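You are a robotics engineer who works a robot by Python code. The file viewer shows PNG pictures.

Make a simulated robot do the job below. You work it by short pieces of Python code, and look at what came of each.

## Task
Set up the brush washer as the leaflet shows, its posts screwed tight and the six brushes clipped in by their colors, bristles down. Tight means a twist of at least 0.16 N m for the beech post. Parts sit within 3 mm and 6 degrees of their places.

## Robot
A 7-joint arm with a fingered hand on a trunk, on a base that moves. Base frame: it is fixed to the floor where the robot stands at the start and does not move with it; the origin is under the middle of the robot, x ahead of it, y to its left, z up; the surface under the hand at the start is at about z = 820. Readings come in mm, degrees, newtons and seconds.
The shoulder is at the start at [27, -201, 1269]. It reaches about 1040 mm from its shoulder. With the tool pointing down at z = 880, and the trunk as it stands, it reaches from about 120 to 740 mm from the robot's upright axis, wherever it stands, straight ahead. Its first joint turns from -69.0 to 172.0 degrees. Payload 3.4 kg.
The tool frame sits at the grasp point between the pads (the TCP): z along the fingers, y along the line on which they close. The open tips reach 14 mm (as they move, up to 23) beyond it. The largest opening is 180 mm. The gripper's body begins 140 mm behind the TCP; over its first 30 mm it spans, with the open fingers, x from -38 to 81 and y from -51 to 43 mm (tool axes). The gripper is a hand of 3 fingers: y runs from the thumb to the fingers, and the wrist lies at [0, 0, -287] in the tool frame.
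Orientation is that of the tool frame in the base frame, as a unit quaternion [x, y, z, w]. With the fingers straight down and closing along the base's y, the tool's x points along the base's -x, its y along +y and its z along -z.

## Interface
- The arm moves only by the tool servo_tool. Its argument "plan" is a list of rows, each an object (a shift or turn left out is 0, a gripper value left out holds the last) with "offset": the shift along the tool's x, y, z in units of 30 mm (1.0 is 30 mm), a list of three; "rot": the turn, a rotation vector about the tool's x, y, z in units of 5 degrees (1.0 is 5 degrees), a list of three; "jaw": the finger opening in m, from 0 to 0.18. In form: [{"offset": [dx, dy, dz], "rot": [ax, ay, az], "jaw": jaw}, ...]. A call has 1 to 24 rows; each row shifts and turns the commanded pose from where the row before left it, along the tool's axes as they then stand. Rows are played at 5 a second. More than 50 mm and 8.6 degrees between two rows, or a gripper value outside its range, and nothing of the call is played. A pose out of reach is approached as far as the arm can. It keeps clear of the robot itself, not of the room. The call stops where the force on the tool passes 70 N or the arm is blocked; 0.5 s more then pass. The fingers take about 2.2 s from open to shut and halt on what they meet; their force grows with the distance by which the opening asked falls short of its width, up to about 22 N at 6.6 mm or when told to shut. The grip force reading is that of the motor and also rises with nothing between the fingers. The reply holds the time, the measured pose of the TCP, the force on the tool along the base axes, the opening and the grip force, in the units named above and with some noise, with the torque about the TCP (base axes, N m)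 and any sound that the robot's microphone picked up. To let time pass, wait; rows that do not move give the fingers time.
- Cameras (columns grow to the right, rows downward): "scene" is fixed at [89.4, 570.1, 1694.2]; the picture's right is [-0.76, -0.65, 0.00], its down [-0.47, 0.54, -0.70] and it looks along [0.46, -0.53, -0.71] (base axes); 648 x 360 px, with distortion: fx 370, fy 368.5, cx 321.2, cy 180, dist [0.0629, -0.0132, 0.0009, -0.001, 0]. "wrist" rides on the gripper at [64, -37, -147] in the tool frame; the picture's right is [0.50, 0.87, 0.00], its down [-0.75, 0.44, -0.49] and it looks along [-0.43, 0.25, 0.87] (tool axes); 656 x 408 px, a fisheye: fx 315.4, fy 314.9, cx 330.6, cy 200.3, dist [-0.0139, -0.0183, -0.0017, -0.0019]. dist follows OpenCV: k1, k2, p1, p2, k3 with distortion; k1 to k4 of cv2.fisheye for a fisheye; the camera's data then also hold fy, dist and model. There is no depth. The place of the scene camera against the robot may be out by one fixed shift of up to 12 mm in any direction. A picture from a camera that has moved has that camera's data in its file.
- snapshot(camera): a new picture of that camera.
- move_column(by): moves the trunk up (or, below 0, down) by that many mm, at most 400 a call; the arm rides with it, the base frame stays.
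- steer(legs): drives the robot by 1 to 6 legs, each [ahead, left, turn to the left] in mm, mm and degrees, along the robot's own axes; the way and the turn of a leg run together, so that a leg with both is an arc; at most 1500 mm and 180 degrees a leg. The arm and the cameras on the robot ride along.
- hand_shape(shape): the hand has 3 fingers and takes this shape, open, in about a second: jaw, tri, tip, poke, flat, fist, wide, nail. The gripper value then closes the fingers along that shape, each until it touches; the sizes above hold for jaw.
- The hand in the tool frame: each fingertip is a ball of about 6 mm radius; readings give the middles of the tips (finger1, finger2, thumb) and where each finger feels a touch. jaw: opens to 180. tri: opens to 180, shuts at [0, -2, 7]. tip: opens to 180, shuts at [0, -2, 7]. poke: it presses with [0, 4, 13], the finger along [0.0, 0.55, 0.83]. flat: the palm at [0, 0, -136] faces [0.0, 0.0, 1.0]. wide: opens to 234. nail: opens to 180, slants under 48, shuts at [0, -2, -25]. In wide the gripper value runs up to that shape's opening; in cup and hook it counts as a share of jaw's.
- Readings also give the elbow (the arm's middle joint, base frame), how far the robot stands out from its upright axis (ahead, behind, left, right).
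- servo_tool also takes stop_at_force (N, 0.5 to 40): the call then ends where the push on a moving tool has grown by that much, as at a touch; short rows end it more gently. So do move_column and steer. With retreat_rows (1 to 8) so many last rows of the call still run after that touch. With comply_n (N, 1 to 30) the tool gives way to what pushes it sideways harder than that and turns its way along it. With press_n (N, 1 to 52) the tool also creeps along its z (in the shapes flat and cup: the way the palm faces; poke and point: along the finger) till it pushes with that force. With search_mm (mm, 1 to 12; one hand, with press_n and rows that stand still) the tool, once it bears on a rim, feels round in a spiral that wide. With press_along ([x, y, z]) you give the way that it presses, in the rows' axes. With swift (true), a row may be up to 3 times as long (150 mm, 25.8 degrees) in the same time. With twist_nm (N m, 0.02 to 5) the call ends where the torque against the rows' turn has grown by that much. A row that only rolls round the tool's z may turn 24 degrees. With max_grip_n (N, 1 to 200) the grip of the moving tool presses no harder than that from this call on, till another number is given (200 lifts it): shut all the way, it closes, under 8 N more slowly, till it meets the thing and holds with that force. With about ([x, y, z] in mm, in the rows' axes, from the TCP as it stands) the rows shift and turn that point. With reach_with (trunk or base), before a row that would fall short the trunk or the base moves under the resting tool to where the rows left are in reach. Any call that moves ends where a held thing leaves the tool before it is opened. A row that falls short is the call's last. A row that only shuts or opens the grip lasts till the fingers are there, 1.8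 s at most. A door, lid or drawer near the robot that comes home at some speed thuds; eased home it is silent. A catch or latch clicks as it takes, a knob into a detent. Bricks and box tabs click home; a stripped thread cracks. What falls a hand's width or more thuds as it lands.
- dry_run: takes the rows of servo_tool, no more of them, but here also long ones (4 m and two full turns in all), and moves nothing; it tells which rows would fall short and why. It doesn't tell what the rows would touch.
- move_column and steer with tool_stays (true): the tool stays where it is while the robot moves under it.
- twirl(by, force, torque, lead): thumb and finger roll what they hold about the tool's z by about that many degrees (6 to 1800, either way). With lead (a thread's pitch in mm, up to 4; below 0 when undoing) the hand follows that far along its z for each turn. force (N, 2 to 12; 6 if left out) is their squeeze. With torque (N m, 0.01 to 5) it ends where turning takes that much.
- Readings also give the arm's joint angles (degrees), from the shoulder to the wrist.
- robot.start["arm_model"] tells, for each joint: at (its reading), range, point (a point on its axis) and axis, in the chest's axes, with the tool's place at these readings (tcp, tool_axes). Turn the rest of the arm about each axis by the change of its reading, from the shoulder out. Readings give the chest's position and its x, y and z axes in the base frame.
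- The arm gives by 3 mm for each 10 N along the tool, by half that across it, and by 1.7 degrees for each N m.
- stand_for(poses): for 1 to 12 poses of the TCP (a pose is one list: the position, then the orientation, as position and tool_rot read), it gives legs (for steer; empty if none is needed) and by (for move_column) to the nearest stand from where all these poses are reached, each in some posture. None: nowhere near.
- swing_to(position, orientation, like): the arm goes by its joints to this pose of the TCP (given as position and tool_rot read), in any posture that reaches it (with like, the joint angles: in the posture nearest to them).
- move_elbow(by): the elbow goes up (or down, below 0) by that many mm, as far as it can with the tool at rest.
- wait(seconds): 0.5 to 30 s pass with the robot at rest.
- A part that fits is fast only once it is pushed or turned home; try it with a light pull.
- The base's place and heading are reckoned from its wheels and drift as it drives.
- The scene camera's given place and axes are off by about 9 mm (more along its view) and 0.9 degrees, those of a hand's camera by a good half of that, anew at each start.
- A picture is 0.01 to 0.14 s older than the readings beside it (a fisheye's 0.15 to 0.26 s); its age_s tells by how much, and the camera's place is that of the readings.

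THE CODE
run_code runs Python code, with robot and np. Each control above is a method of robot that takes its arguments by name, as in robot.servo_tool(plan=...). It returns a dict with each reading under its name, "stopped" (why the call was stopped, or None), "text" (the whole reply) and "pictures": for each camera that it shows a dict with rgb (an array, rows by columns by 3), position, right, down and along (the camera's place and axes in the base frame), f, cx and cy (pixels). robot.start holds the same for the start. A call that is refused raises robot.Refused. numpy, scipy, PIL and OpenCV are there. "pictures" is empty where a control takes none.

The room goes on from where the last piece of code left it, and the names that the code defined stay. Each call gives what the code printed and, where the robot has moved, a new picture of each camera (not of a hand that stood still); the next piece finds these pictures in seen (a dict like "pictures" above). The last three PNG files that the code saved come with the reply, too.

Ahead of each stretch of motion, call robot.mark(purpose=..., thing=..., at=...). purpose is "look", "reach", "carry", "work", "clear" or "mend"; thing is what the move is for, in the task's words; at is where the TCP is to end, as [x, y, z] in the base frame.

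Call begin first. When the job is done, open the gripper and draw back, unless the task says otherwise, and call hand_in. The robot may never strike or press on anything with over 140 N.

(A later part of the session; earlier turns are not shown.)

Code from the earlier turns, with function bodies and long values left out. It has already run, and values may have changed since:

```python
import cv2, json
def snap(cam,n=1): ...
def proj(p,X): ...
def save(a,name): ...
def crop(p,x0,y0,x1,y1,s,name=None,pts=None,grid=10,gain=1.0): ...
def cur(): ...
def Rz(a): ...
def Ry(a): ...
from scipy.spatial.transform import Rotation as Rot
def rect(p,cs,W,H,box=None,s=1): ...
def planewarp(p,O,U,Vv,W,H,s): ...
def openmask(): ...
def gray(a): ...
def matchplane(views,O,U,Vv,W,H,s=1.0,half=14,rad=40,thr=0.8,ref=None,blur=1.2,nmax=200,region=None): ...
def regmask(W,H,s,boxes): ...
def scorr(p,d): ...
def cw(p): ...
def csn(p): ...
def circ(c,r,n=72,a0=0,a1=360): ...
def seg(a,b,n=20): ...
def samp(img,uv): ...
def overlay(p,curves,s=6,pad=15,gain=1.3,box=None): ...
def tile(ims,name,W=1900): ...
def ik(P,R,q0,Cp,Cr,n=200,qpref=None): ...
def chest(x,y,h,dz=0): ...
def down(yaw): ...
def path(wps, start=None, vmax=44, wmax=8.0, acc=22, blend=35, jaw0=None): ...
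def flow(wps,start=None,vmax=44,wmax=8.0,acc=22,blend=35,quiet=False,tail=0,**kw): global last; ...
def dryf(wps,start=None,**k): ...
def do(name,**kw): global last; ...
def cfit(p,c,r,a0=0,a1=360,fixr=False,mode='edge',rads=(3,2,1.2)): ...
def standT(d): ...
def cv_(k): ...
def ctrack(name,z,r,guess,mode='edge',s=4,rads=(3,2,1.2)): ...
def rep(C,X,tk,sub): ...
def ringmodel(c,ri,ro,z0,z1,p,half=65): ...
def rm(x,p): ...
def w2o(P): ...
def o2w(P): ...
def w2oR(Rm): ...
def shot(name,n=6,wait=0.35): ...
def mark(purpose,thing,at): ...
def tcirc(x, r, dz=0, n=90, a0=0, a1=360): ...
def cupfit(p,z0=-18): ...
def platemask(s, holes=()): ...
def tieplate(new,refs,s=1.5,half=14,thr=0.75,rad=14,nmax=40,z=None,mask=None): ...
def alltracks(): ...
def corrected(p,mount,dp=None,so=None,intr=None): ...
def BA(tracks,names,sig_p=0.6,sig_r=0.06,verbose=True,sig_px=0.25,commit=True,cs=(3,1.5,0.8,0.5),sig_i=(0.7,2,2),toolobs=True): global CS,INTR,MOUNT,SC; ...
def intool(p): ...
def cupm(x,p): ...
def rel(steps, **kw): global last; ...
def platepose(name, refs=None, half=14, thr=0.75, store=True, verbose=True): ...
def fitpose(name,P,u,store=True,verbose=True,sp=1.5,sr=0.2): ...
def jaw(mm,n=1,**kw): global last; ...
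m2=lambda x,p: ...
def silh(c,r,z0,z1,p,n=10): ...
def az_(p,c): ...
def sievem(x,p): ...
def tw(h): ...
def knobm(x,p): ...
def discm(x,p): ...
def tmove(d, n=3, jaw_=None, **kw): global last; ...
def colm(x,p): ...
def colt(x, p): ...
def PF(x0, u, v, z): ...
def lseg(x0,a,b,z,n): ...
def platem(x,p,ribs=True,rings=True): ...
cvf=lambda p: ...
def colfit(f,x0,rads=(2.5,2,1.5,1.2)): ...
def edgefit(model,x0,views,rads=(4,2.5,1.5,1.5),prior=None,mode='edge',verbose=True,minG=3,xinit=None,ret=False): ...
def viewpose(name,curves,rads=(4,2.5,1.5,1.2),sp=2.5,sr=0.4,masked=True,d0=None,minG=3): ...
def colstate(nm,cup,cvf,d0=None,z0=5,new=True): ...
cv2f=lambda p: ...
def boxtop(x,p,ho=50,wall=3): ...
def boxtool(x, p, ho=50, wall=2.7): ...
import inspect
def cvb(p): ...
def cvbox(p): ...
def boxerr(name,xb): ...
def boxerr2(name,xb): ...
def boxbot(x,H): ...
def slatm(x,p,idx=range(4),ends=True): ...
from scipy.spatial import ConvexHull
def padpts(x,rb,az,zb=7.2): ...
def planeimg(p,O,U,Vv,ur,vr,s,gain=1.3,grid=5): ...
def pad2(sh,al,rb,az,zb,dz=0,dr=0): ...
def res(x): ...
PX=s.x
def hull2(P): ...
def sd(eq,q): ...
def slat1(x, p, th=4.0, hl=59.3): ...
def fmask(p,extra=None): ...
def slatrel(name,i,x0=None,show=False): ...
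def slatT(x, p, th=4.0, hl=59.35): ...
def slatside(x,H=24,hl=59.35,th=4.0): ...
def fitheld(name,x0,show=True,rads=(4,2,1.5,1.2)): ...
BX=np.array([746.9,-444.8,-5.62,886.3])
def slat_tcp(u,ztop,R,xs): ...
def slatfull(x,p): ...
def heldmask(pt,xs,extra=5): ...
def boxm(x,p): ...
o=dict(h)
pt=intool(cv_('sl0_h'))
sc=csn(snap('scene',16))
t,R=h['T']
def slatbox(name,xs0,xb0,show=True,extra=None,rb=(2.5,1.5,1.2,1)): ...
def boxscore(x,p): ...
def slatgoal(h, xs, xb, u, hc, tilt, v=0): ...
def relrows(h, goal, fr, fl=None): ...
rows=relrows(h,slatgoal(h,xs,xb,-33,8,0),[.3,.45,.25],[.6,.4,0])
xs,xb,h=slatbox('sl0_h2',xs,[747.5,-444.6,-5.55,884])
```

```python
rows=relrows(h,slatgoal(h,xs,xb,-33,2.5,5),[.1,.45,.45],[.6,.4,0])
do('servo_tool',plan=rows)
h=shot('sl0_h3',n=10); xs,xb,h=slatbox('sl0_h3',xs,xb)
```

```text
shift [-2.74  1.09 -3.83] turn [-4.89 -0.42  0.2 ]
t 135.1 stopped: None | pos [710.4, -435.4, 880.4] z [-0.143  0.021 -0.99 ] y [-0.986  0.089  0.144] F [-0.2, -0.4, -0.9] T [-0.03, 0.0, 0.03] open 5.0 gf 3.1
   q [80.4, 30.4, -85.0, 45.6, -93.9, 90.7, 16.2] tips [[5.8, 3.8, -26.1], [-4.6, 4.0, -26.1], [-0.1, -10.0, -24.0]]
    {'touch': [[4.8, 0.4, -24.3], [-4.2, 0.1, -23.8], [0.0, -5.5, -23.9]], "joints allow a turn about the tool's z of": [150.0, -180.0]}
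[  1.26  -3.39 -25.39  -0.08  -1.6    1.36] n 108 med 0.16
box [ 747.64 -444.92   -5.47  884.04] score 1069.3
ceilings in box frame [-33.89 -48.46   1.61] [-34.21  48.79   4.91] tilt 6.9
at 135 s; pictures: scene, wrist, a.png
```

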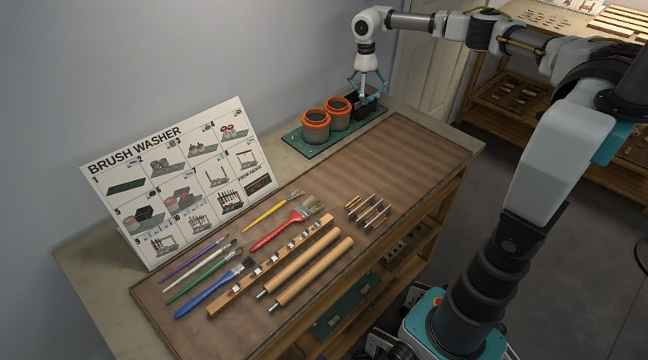

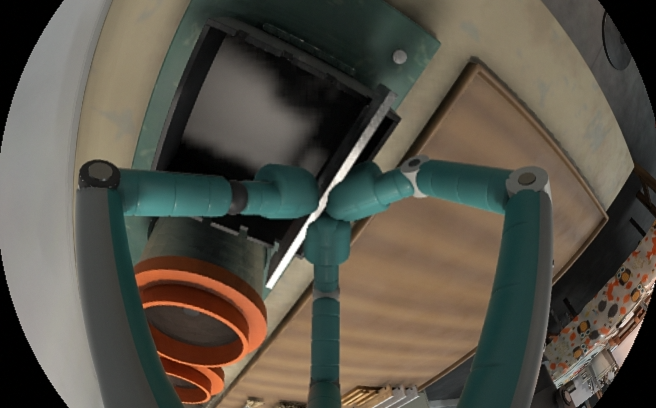

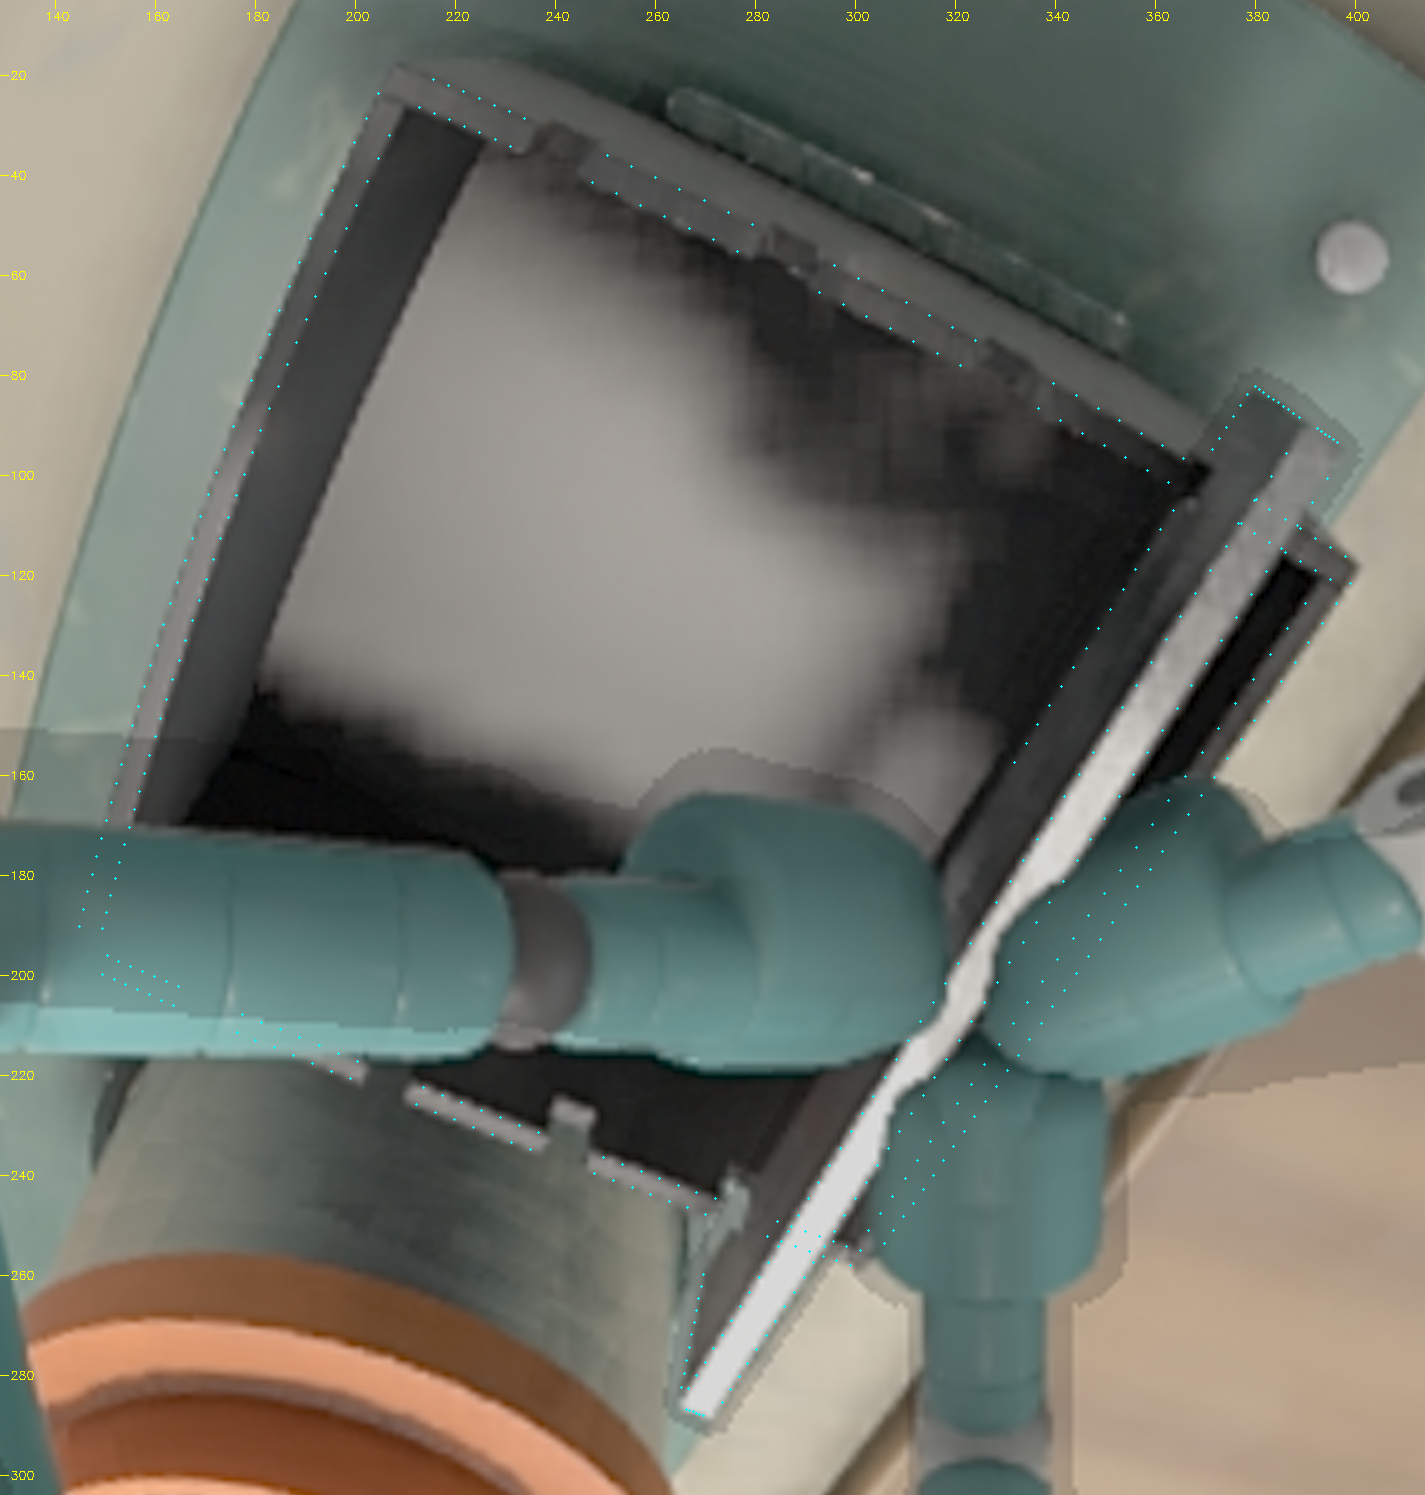

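```python
rows=relrows(h,slatgoal(h,xs,xb,-33.1,-7,5),[.08,.27,.35,.3],[.7,.3,0,0])
do('servo_tool',plan=rows,stop_at_force=2)
h=shot('sl0_s',n=10); xs,xb,h=slatbox('sl0_s',xs,xb+[0,0,0,1])
```

```text
shift [  1.16  -0.52 -10.44] turn [1.93 1.9  0.49]
t 136.4 stopped: stopped in row 4: the force on the tool changed by as much as was asked; the commanded pose now lies on the row's line, as far along as the tool got | pos [710.0, -436.0, 876.5] z [-0.11  -0.019 -0.994] y [-0.99   0.094  0.108] F [0.2, -0.3, 0.2] T [-0.01, 0.01, 0.0] open 5.3 gf 3.8
   q [80.5, 31.3, -85.9, 49.3, -95.8, 89.2, 19.2] tips [[5.8, 3.8, -26.1], [-4.6, 4.0, -26.1], [-0.1, -8.9, -24.8]]
    {'touch': [[4.8, 0.5, -23.6], [-3.0, -0.3, -24.5], [-0.3, -5.2, -25.3]], "joints allow a turn about the tool's z of": [150.0, -190.0], 'stopped in row 4': "the force on the tool changed by as much as was asked; the commanded pose now lies on the row's line, as far along as the tool got"}
[  0.86  -3.42 -26.32   0.15  -1.21   1.79] n 102 med 0.18
box [ 746.05 -446.41   -5.68  887.44] score 1039.5
ceilings in box frame [-32.53 -45.28  -1.19] [-32.91  52.02  -1.98] tilt 4.4
at 136 s; pictures: scene, wrist, a.png
```

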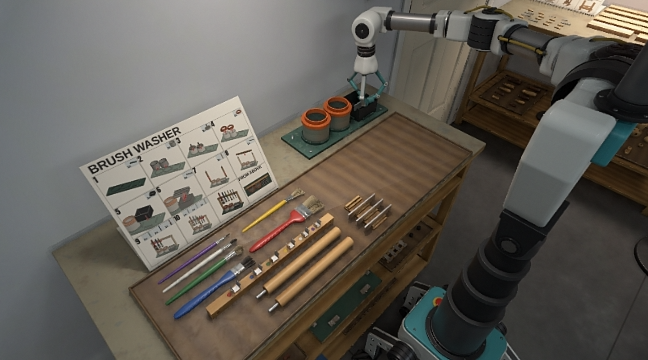

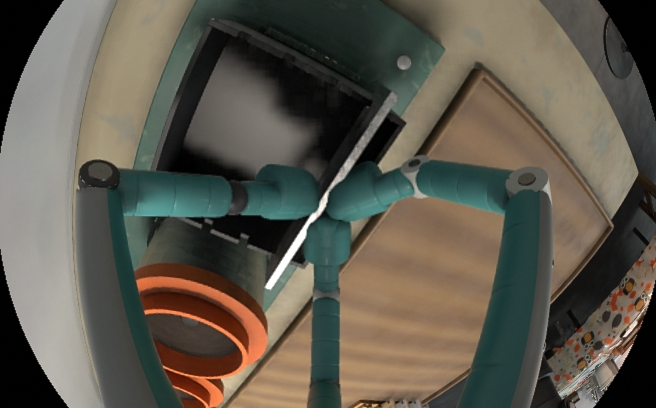

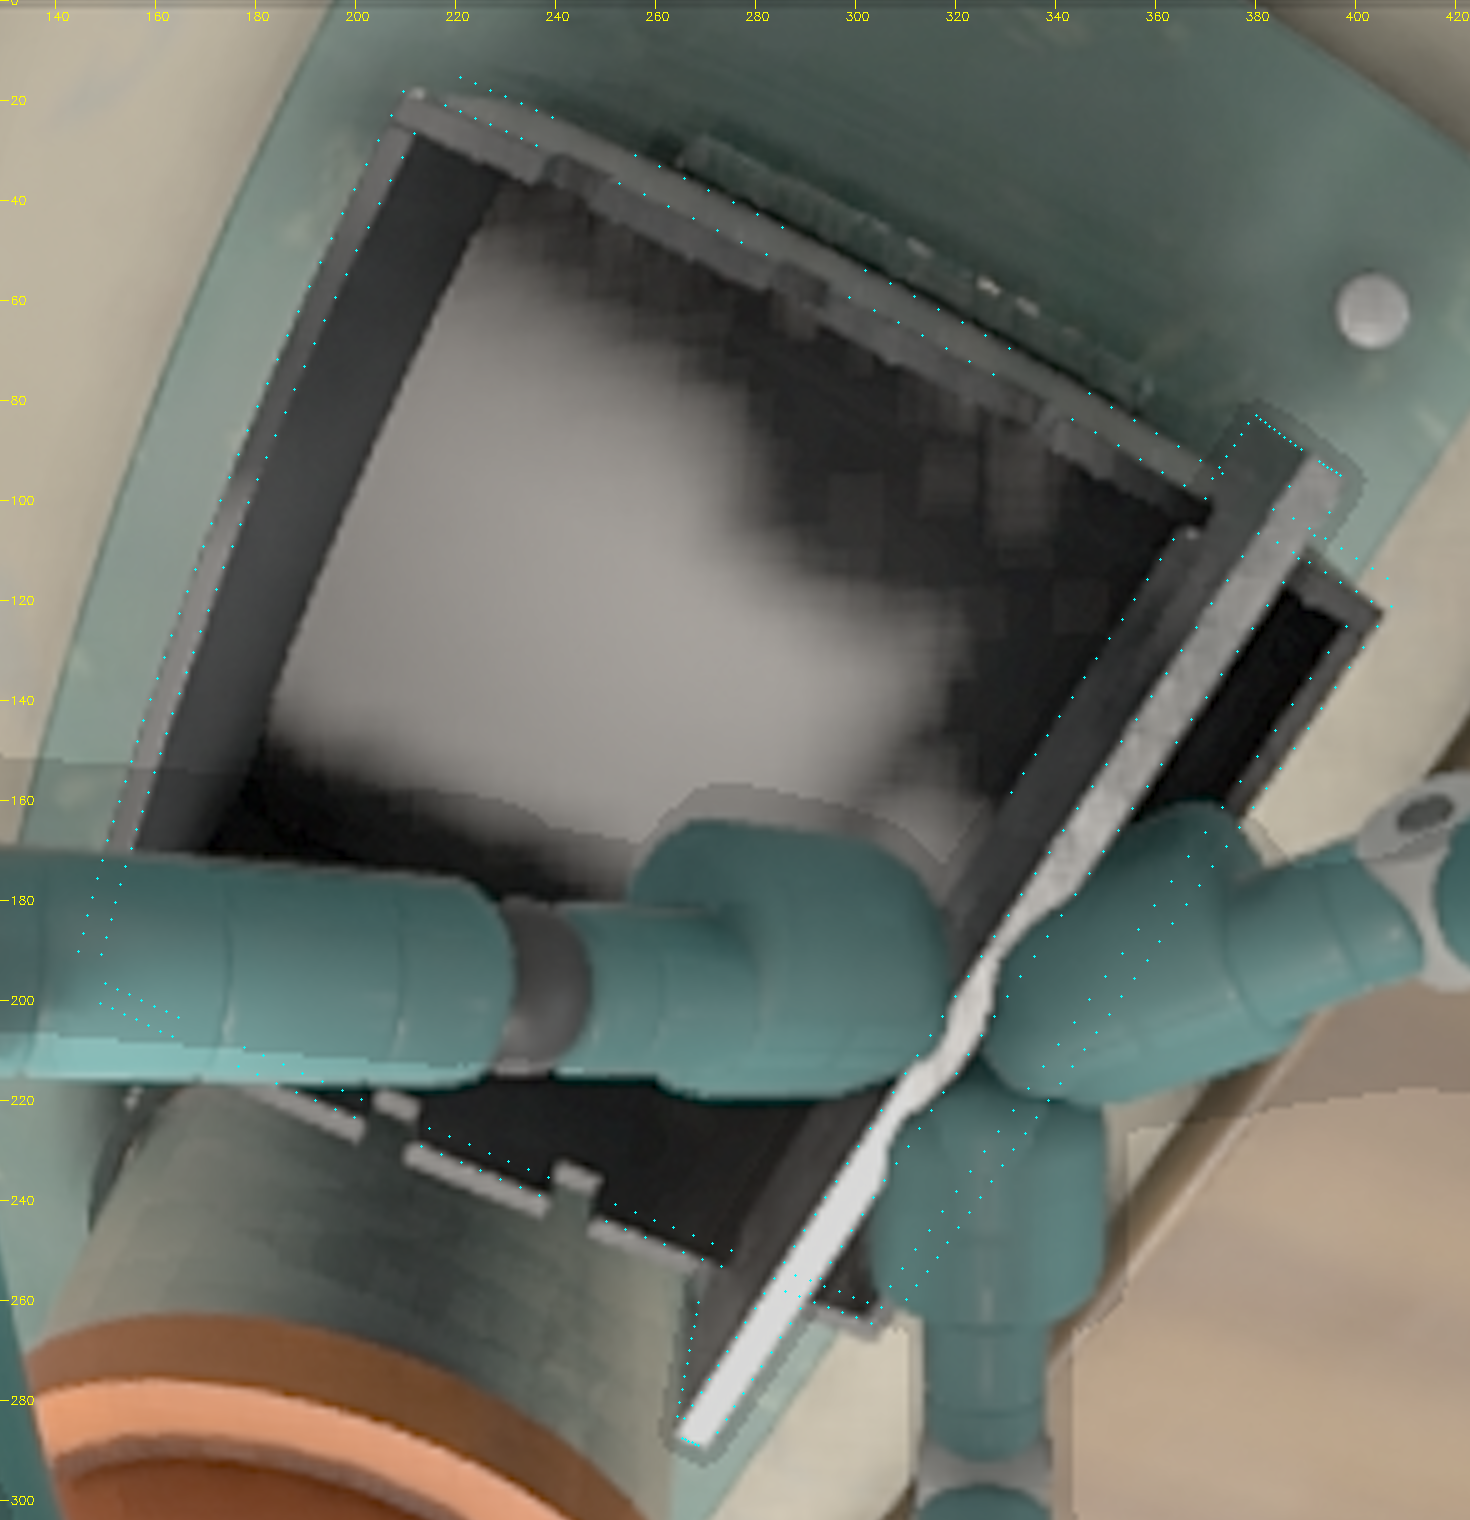

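```python
src=inspect.getsource(slatbox).replace("for dx,dz in ((0,0),(-1.5,0),(1.5,0),(0,2),(-1.5,2),(1.5,2),(0,-2)):","for dx,dy,dz in ((0,0,0),(-1.5,0,1.5),(1.5,0,-1.5),(0,1.8,0),(0,-1.8,0),(-1.5,1.5,2),(1.5,1.5,0),(0,0,-2.5),(0,0,2.5)):").replace("[dx,0,0,dz]","[dx,dy,0,dz]")
exec(src)
xs,xb,h=slatbox('sl0_s',xs,np.array([746.9,-444.4,-5.6,885.5]),show=False)
t,R=h['T']; Rm=Rot.from_euler('zyx',xs[3:6],degrees=True).as_matrix()
O=t+R@(xs[:3]+Rm@[0,-2,0]); U=R@Rm@[-1,0,0]; Vv=R@Rm@[0,0,-1]
a=planeimg(h,O,U,Vv,(-65,-30),(-32,3),22,gain=2.4); b=planeimg(h,O,U,Vv,(30,65),(-32,3),22,gain=2.4)
tile([a,b,crop(h,350,75,415,135,12,gain=2.2),crop(h,250,225,315,295,11,gain=2.2)],'a.png',W=1700)
```

```text
[  0.87  -3.42 -26.34   0.15  -1.18   1.8 ] n 101 med 0.15
box [ 746.33 -443.55   -5.68  887.38] score 1141.4
ceilings in box frame [-32.51 -48.16  -1.09] [-32.91  49.13  -1.92] tilt 4.4
at 136 s; pictures: a.png
```

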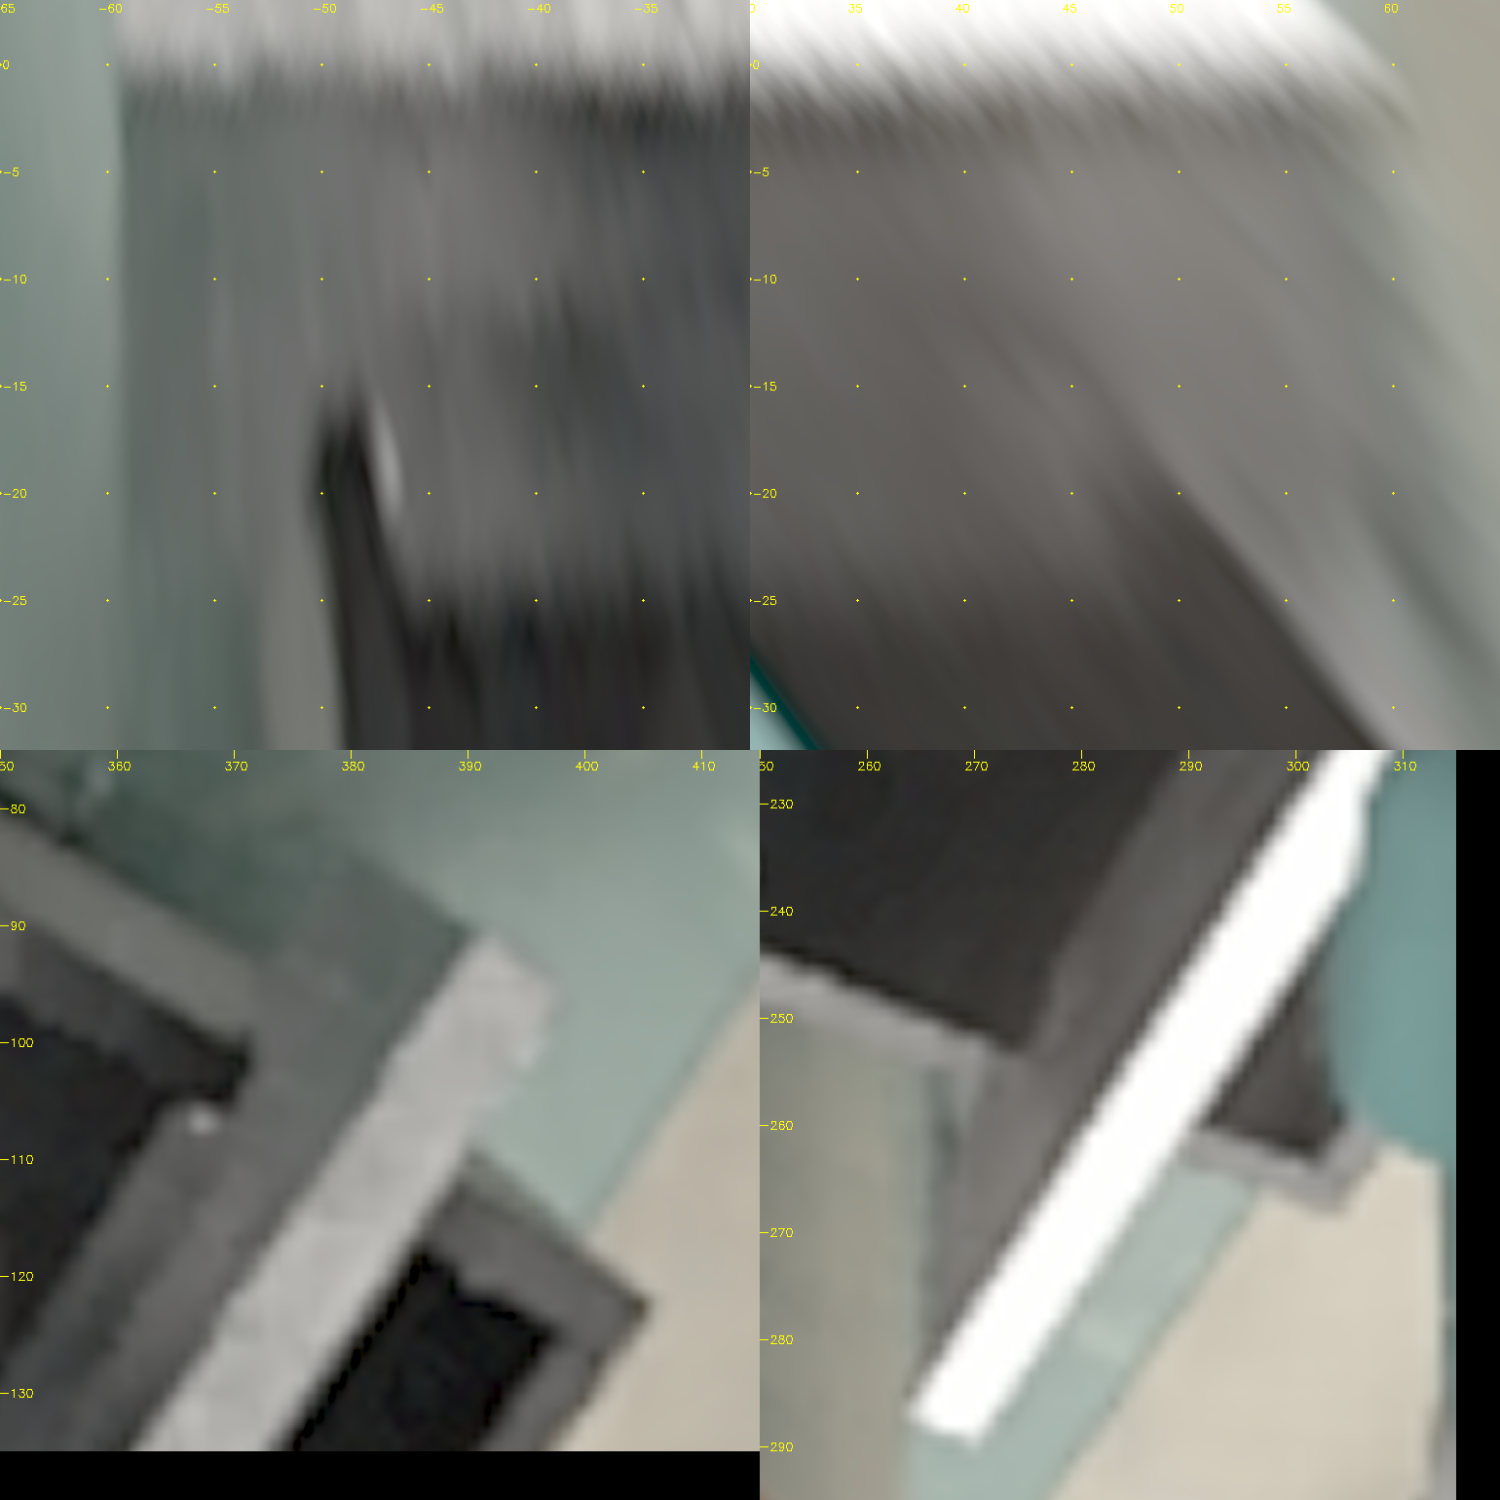

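```python
mark('clear','slat',cur()[0]+[0,0,60])
jaw(17,2)
h=shot('sl0_r',n=10)
pt=intool(h)
crop(h,190,10,430,310,5,'a.png',gain=1.8,pts=proj(pt,np.vstack(slatT(xs,pt))));
```

```text
t 137.4 stopped: None | pos [710.4, -435.9, 876.6] z [-0.112 -0.019 -0.993] y [-0.99   0.093  0.11 ] F [0.2, 0.6, 0.3] T [-0.03, 0.0, -0.03] open 17.8 gf 0.1
   q [80.5, 31.3, -85.9, 49.1, -95.8, 89.2, 19.1] tips [[13.0, 7.3, -25.4], [-12.5, 8.4, -25.0], [-0.2, -15.3, -25.0]]
    {'mean force': [0.05, 0.16, 0.05], "joints allow a turn about the tool's z of": [150.0, -190.0]}
at 137 s; pictures: scene, wrist, a.png
```

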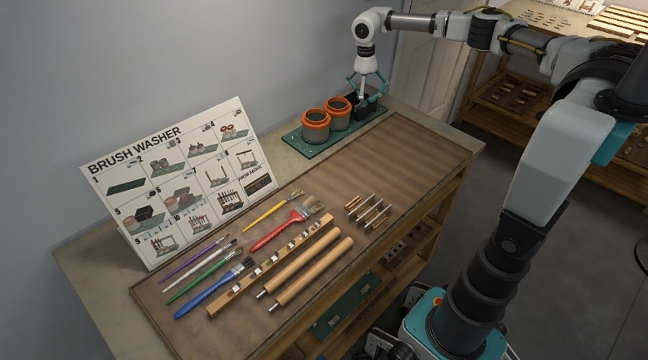

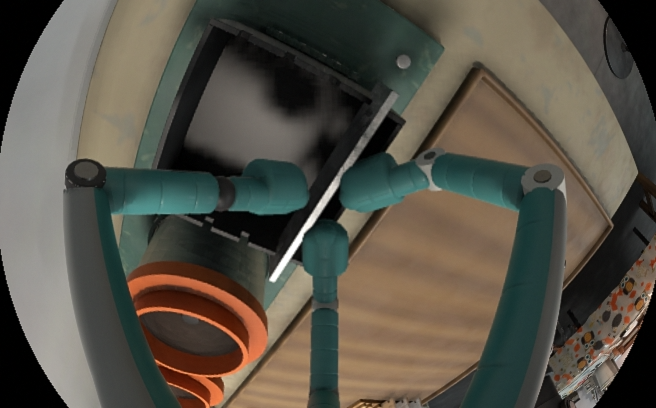

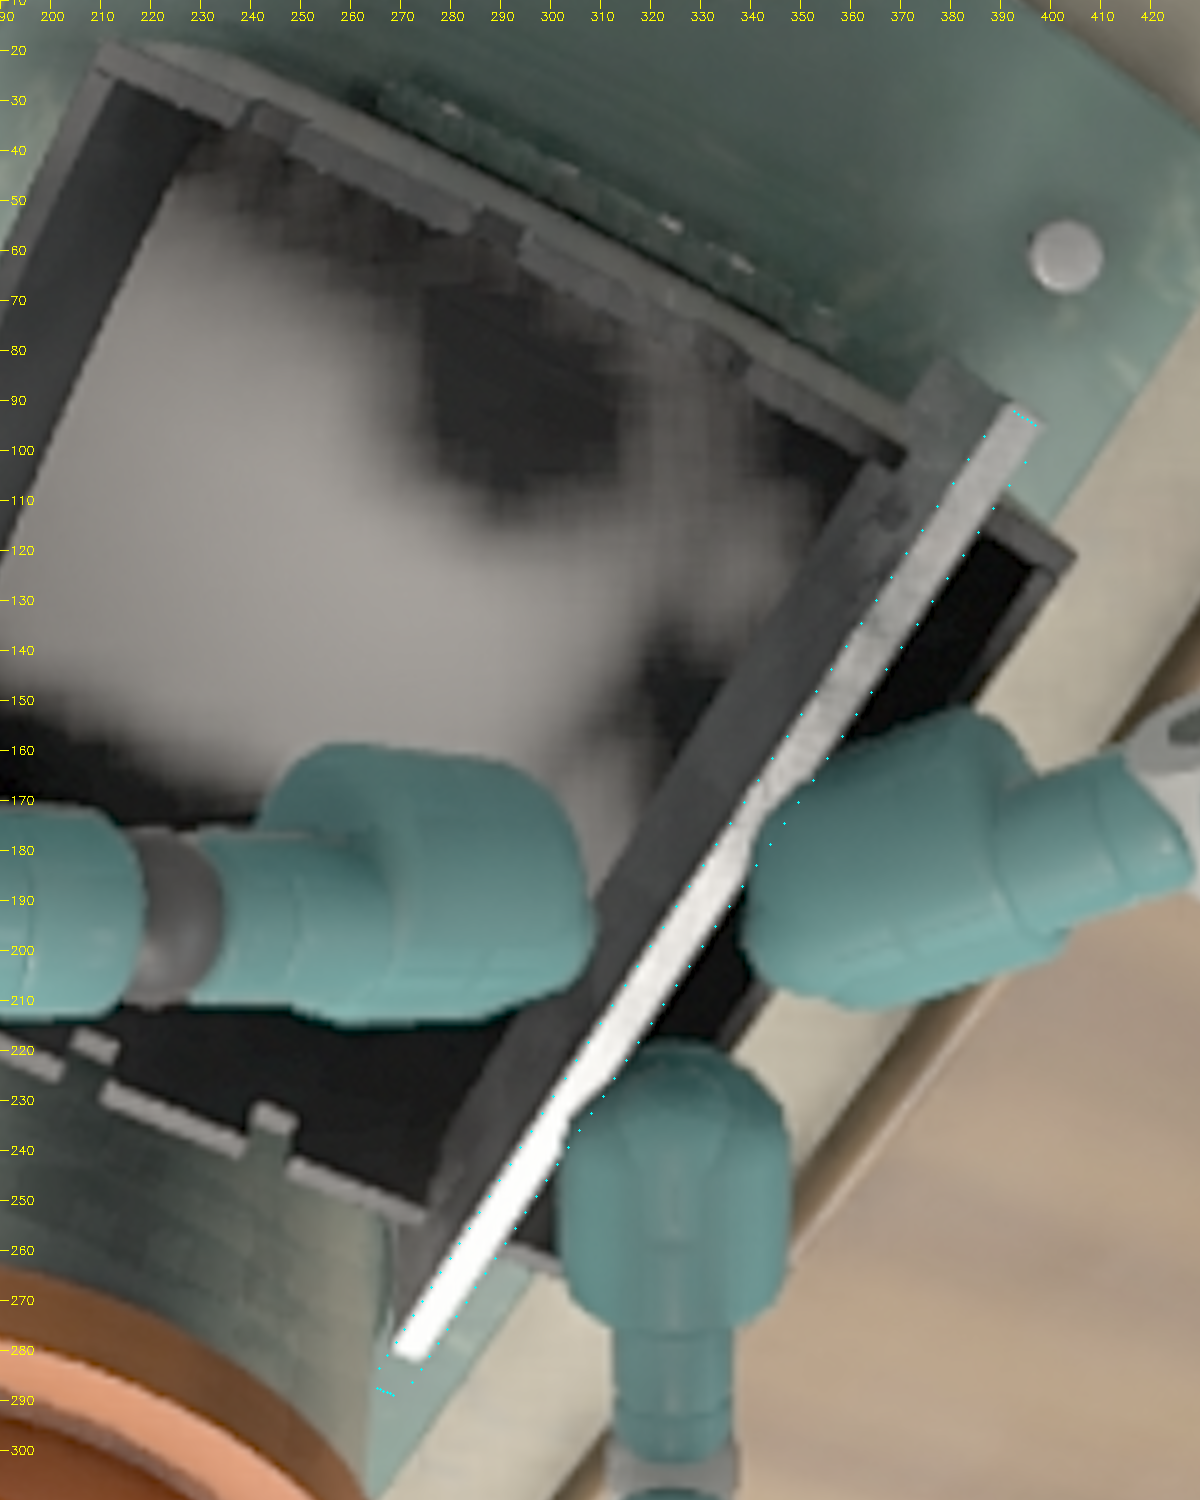

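```python
xs_,xb,h=slatbox('sl0_r',np.array([0.5,-1.6,-20.5,0.2,0,5.5]),xb,show=True)
t,R=h['T']; Rm=Rot.from_euler('zyx',xs_[3:6],degrees=True).as_matrix()
O=t+R@(xs_[:3]+Rm@[0,-2,0]); U=R@Rm@[-1,0,0]; Vv=R@Rm@[0,0,-1]
a=planeimg(h,O,U,Vv,(-65,-30),(-32,3),22,gain=2.4); b=planeimg(h,O,U,Vv,(30,65),(-32,3),22,gain=2.4)
tile([a,b],'b.png',W=1700)
sc=csn(snap('scene',16)); crop(sc,340,85,390,125,24,'c.png',gain=1.6,pts=proj(sc,np.vstack(slatT(xs_,pt)[2:]+slatside(xs_)[:2])@R.T+t));
```

```text
[  1.17  -2.07 -20.3    0.35  -0.96   6.34] n 128 med 0.17
box [ 746.69 -443.89   -5.64  886.23] score 1086.2
ceilings in box frame [-33.33 -48.2   -5.64] [-33.45  49.09  -6.8 ] tilt -0.1
at 137 s; pictures: a.png, b.png, c.png
```

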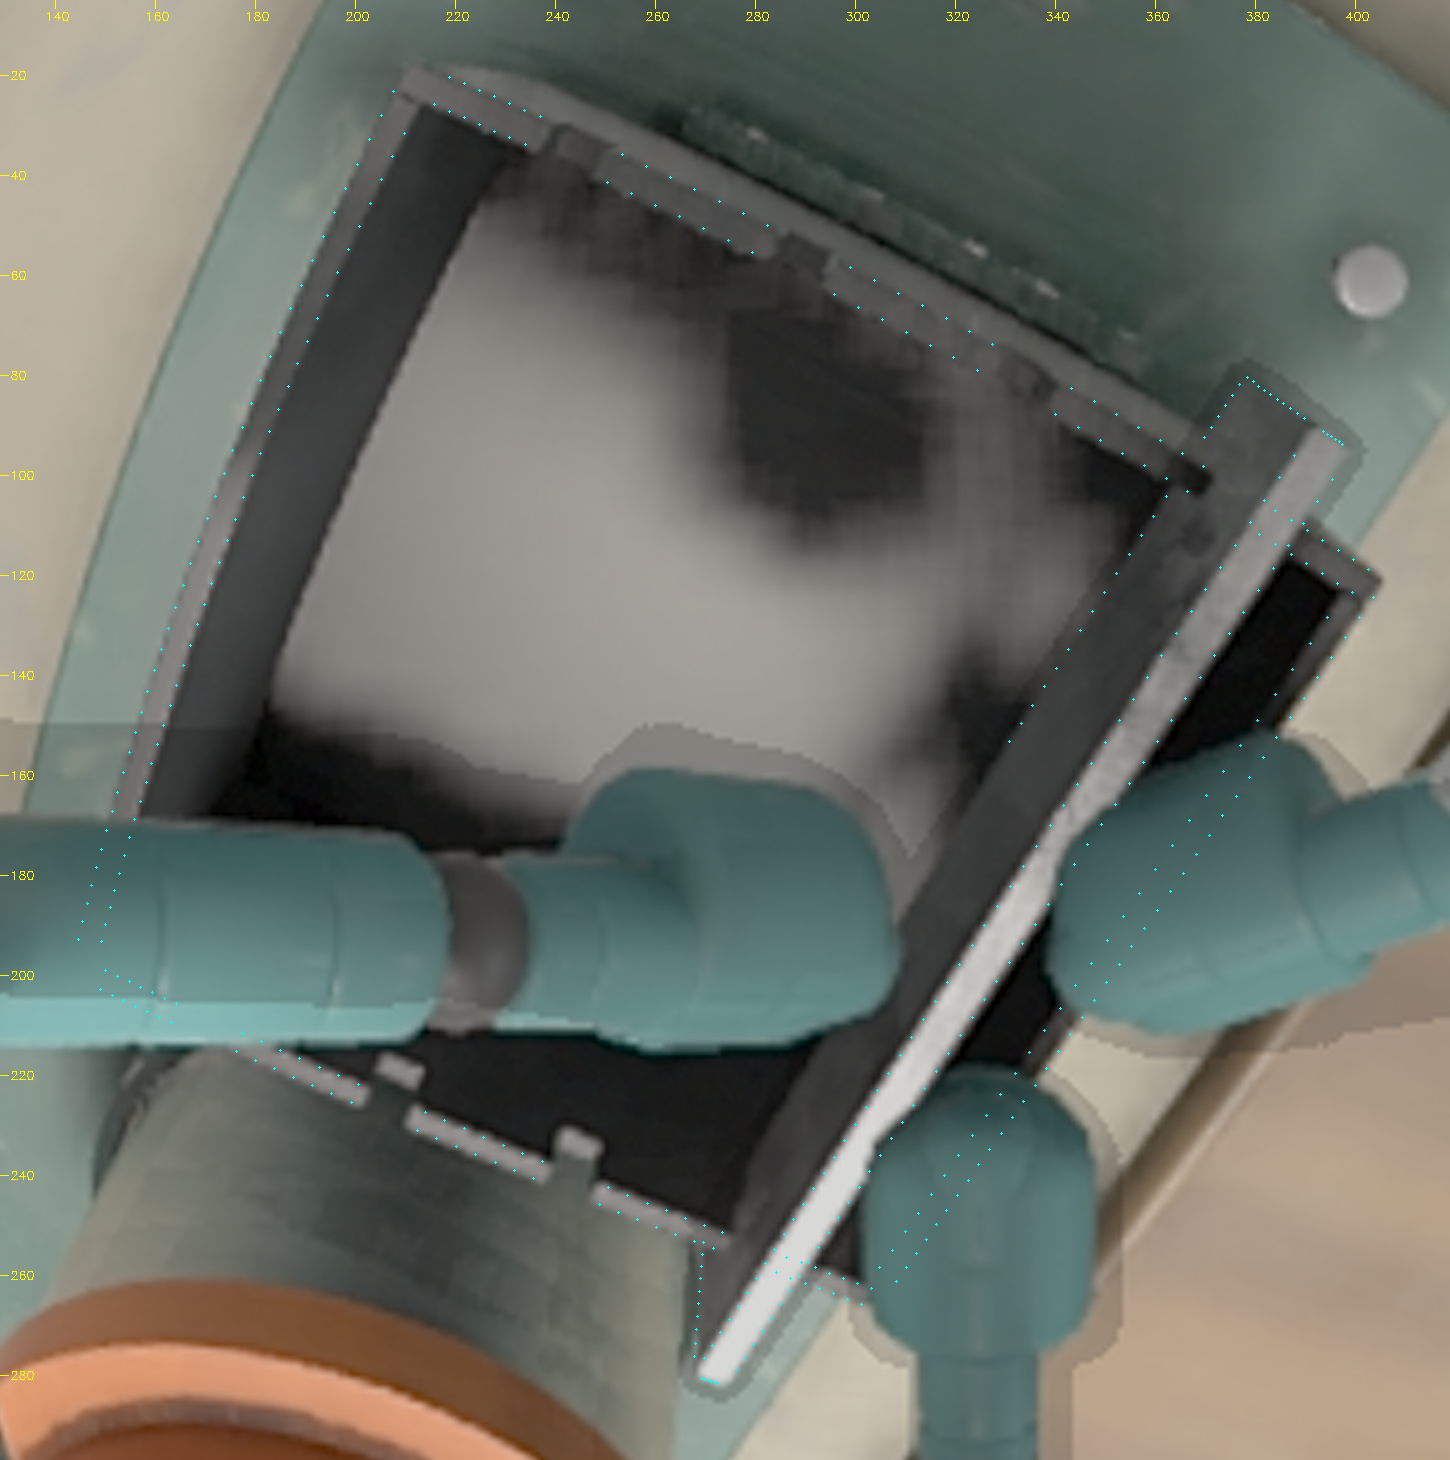

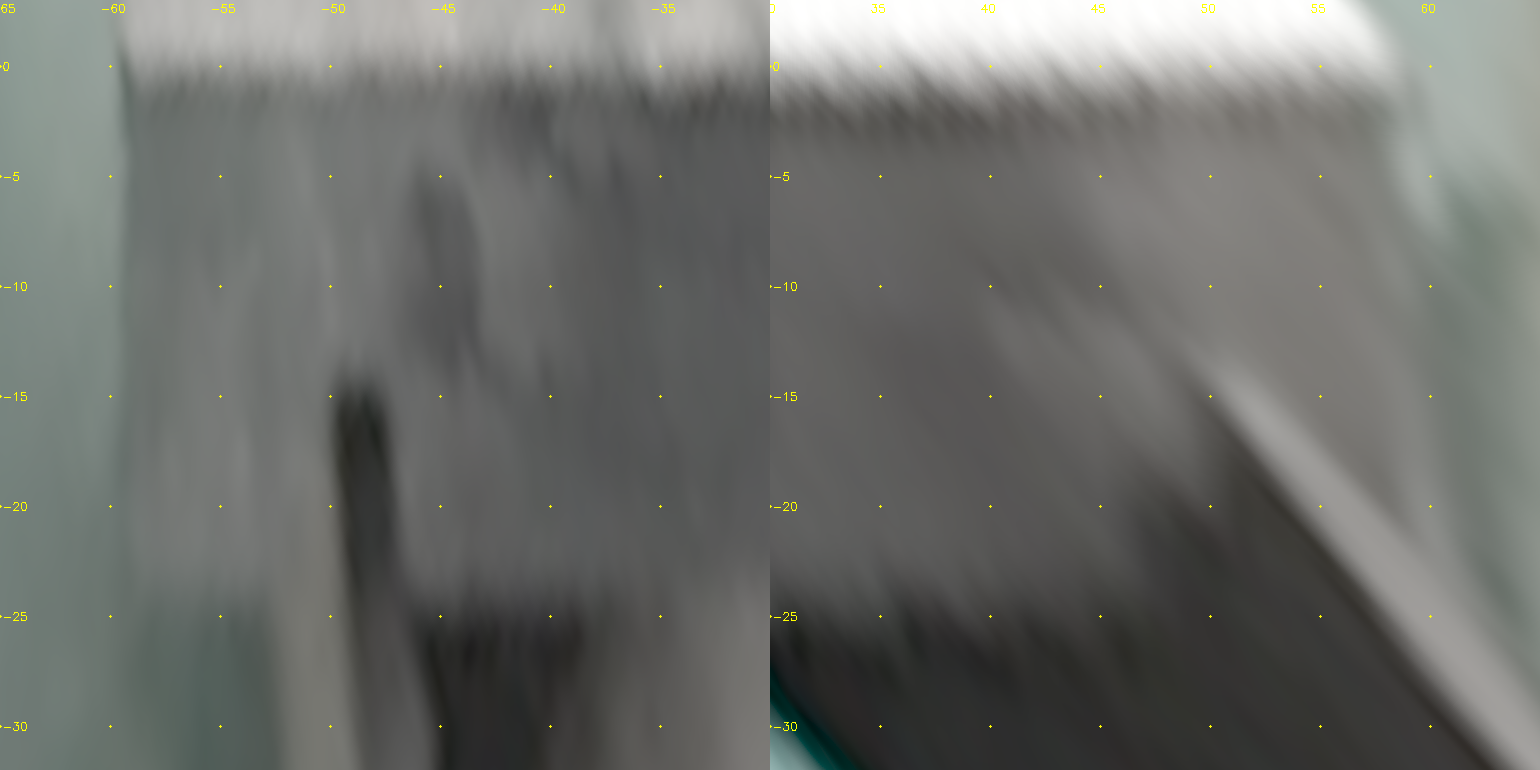

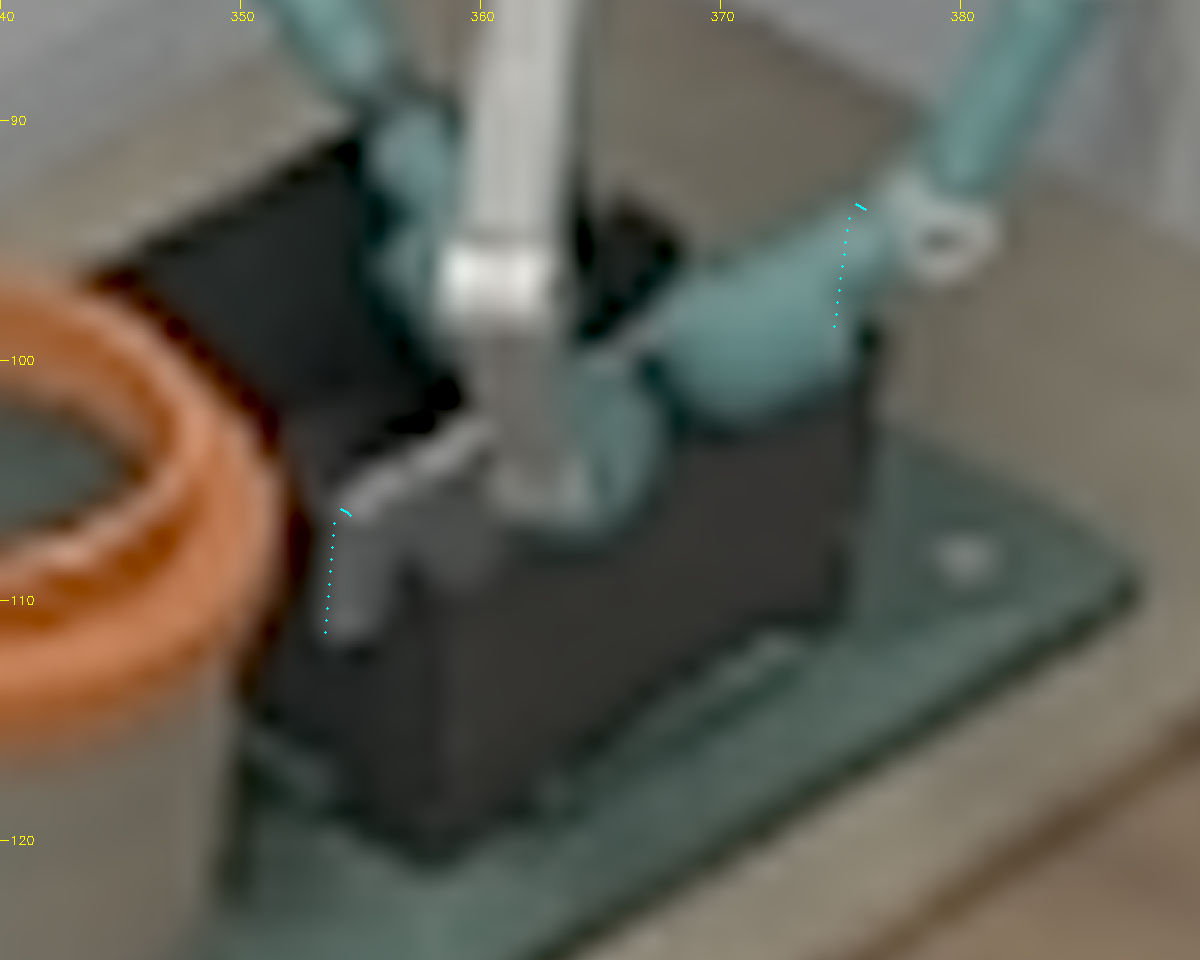

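```python
def clear_(top,roll,th,rb=7.7,zb=-26.2,ys=-3.0):
    F=pad2(PX[:6],PX[7]+2,rb,30,zb)[:,1:]; T=pad2(PX[:6],PX[7],9.5,270,zb+1.7)[:,1:]
    def W(P):
        r=np.radians(roll); C=np.array([ys-17.3*np.sin(r),top+17.3*np.cos(r)]); t=np.radians(th+roll)
        n=P[:,0]-C[0]; a=-(P[:,1]-C[1]); return np.stack([n*np.cos(t)-a*np.sin(t),a*np.cos(t)+n*np.sin(t)],1)
    eF=hull2(W(F)); eT=hull2(W(T)); eFs=eF
    hs=np.arange(16,-0.1,-0.25)
    f=lambda e,pts: min([h_ for h_ in hs if min(sd(e,(x_,z_-h_)) for x_,z_ in pts)>0],default=99)
    return f(eF,[(20,17.3),(22,17.3),(24,17.3)]),f(eT,[(-14.3,6.5),(-17,6.5)]),f(eF,[(14.3,6.5),(17,6.5)])
for top in (-26.5,-25):
    for th in (0,3,4.4,6,9,12,15): print('top',top,'slat tilt',th,'(neighbour, far wall, near wall)',clear_(top,2.5,th))
p0,R0=cur()
for u,tl in ((-11,14),(11,14),(33,12),(33,8),(33,4)):
    R=Rz(BX[2])@Ry(tl)@down(90); P=w2o(PF(BX[:3],u,0,886))-R@np.array([1,-3.8,-9.5])
    r=robot.stand_for(poses=[list(P)+list(Rot.from_matrix(R).as_quat())]); print(u,tl,P.round(0),r['text'][:200])
    dryf([(P+[0,0,30],R)])
```

```text
top -26.5 slat tilt 0 (neighbour, far wall, near wall) (np.float64(10.0), np.float64(6.75), np.float64(3.75))
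top -26.5 slat tilt 3 (neighbour, far wall, near wall) (np.float64(8.5), np.float64(7.5), np.float64(2.75))
top -26.5 slat tilt 4.4 (neighbour, far wall, near wall) (np.float64(7.5), np.float64(8.0), np.float64(2.5))
top -26.5 slat tilt 6 (neighbour, far wall, near wall) (np.float64(6.5), np.float64(8.25), np.float64(2.0))
top -26.5 slat tilt 9 (neighbour, far wall, near wall) (np.float64(4.5), np.float64(9.0), np.float64(1.25))
top -26.5 slat tilt 12 (neighbour, far wall, near wall) (np.float64(2.25), np.float64(9.75), np.float64(0.25))
top -26.5 slat tilt 15 (neighbour, far wall, near wall) (np.float64(0.0), np.float64(10.5), np.float64(0.0))
top -25 slat tilt 0 (neighbour, far wall, near wall) (np.float64(8.5), np.float64(5.25), np.float64(2.25))
top -25 slat tilt 3 (neighbour, far wall, near wall) (np.float64(6.75), np.float64(6.0), np.float64(1.25))
top -25 slat tilt 4.4 (neighbour, far wall, near wall) (np.float64(5.75), np.float64(6.5), np.float64(1.0))
top -25 slat tilt 6 (neighbour, far wall, near wall) (np.float64(4.75), np.float64(6.75), np.float64(0.5))
top -25 slat tilt 9 (neighbour, far wall, near wall) (np.float64(2.5), np.float64(7.5), np.float64(0.0))
top -25 slat tilt 12 (neighbour, far wall, near wall) (np.float64(0.0), np.float64(8.25), np.float64(0.0))
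top -25 slat tilt 15 (neighbour, far wall, near wall) (np.float64(0.0), np.float64(9.25), np.float64(0.0))
-11 14 [ 732. -440.  878.] legs: []
by: -300.0
2 rows; every row is in reach
11 14 [ 753. -442.  878.] legs: []
by: -300.0
3 rows; would fall short: row 3 (row 3: joint 4 at its end (1 is at the shoulder); short by 7.0 mm and 1.0 degrees; another posture of the arm reaches the last pose; with reach_with the robot looks for a place from which the rows are in reach)
33 12 [ 776. -444.  877.] legs: []
by: -300.0
3 rows; would fall short: row 3 (row 3: joint 4 at its end (1 is at the shoulder); short by 18.0 mm and 2.0 degrees; the last pose is in reach with the trunk moved by -50.0 mm; with reach_with the robot looks for a place from which the rows are in reach)
33 8 [ 776. -444.  877.] legs: []
by: -300.0
3 rows; would fall short: row 3 (row 3: joint 4 at its end (1 is at the shoulder); short by 4.0 mm and 0.0 degrees; another posture of the arm reaches the last pose; with reach_with the robot looks for a place from which the rows are in reach)
33 4 [ 777. -444.  877.] legs: []
by: -300.0
3 rows; every row is in reach
at 137 s; pictures: scene, wrist
```

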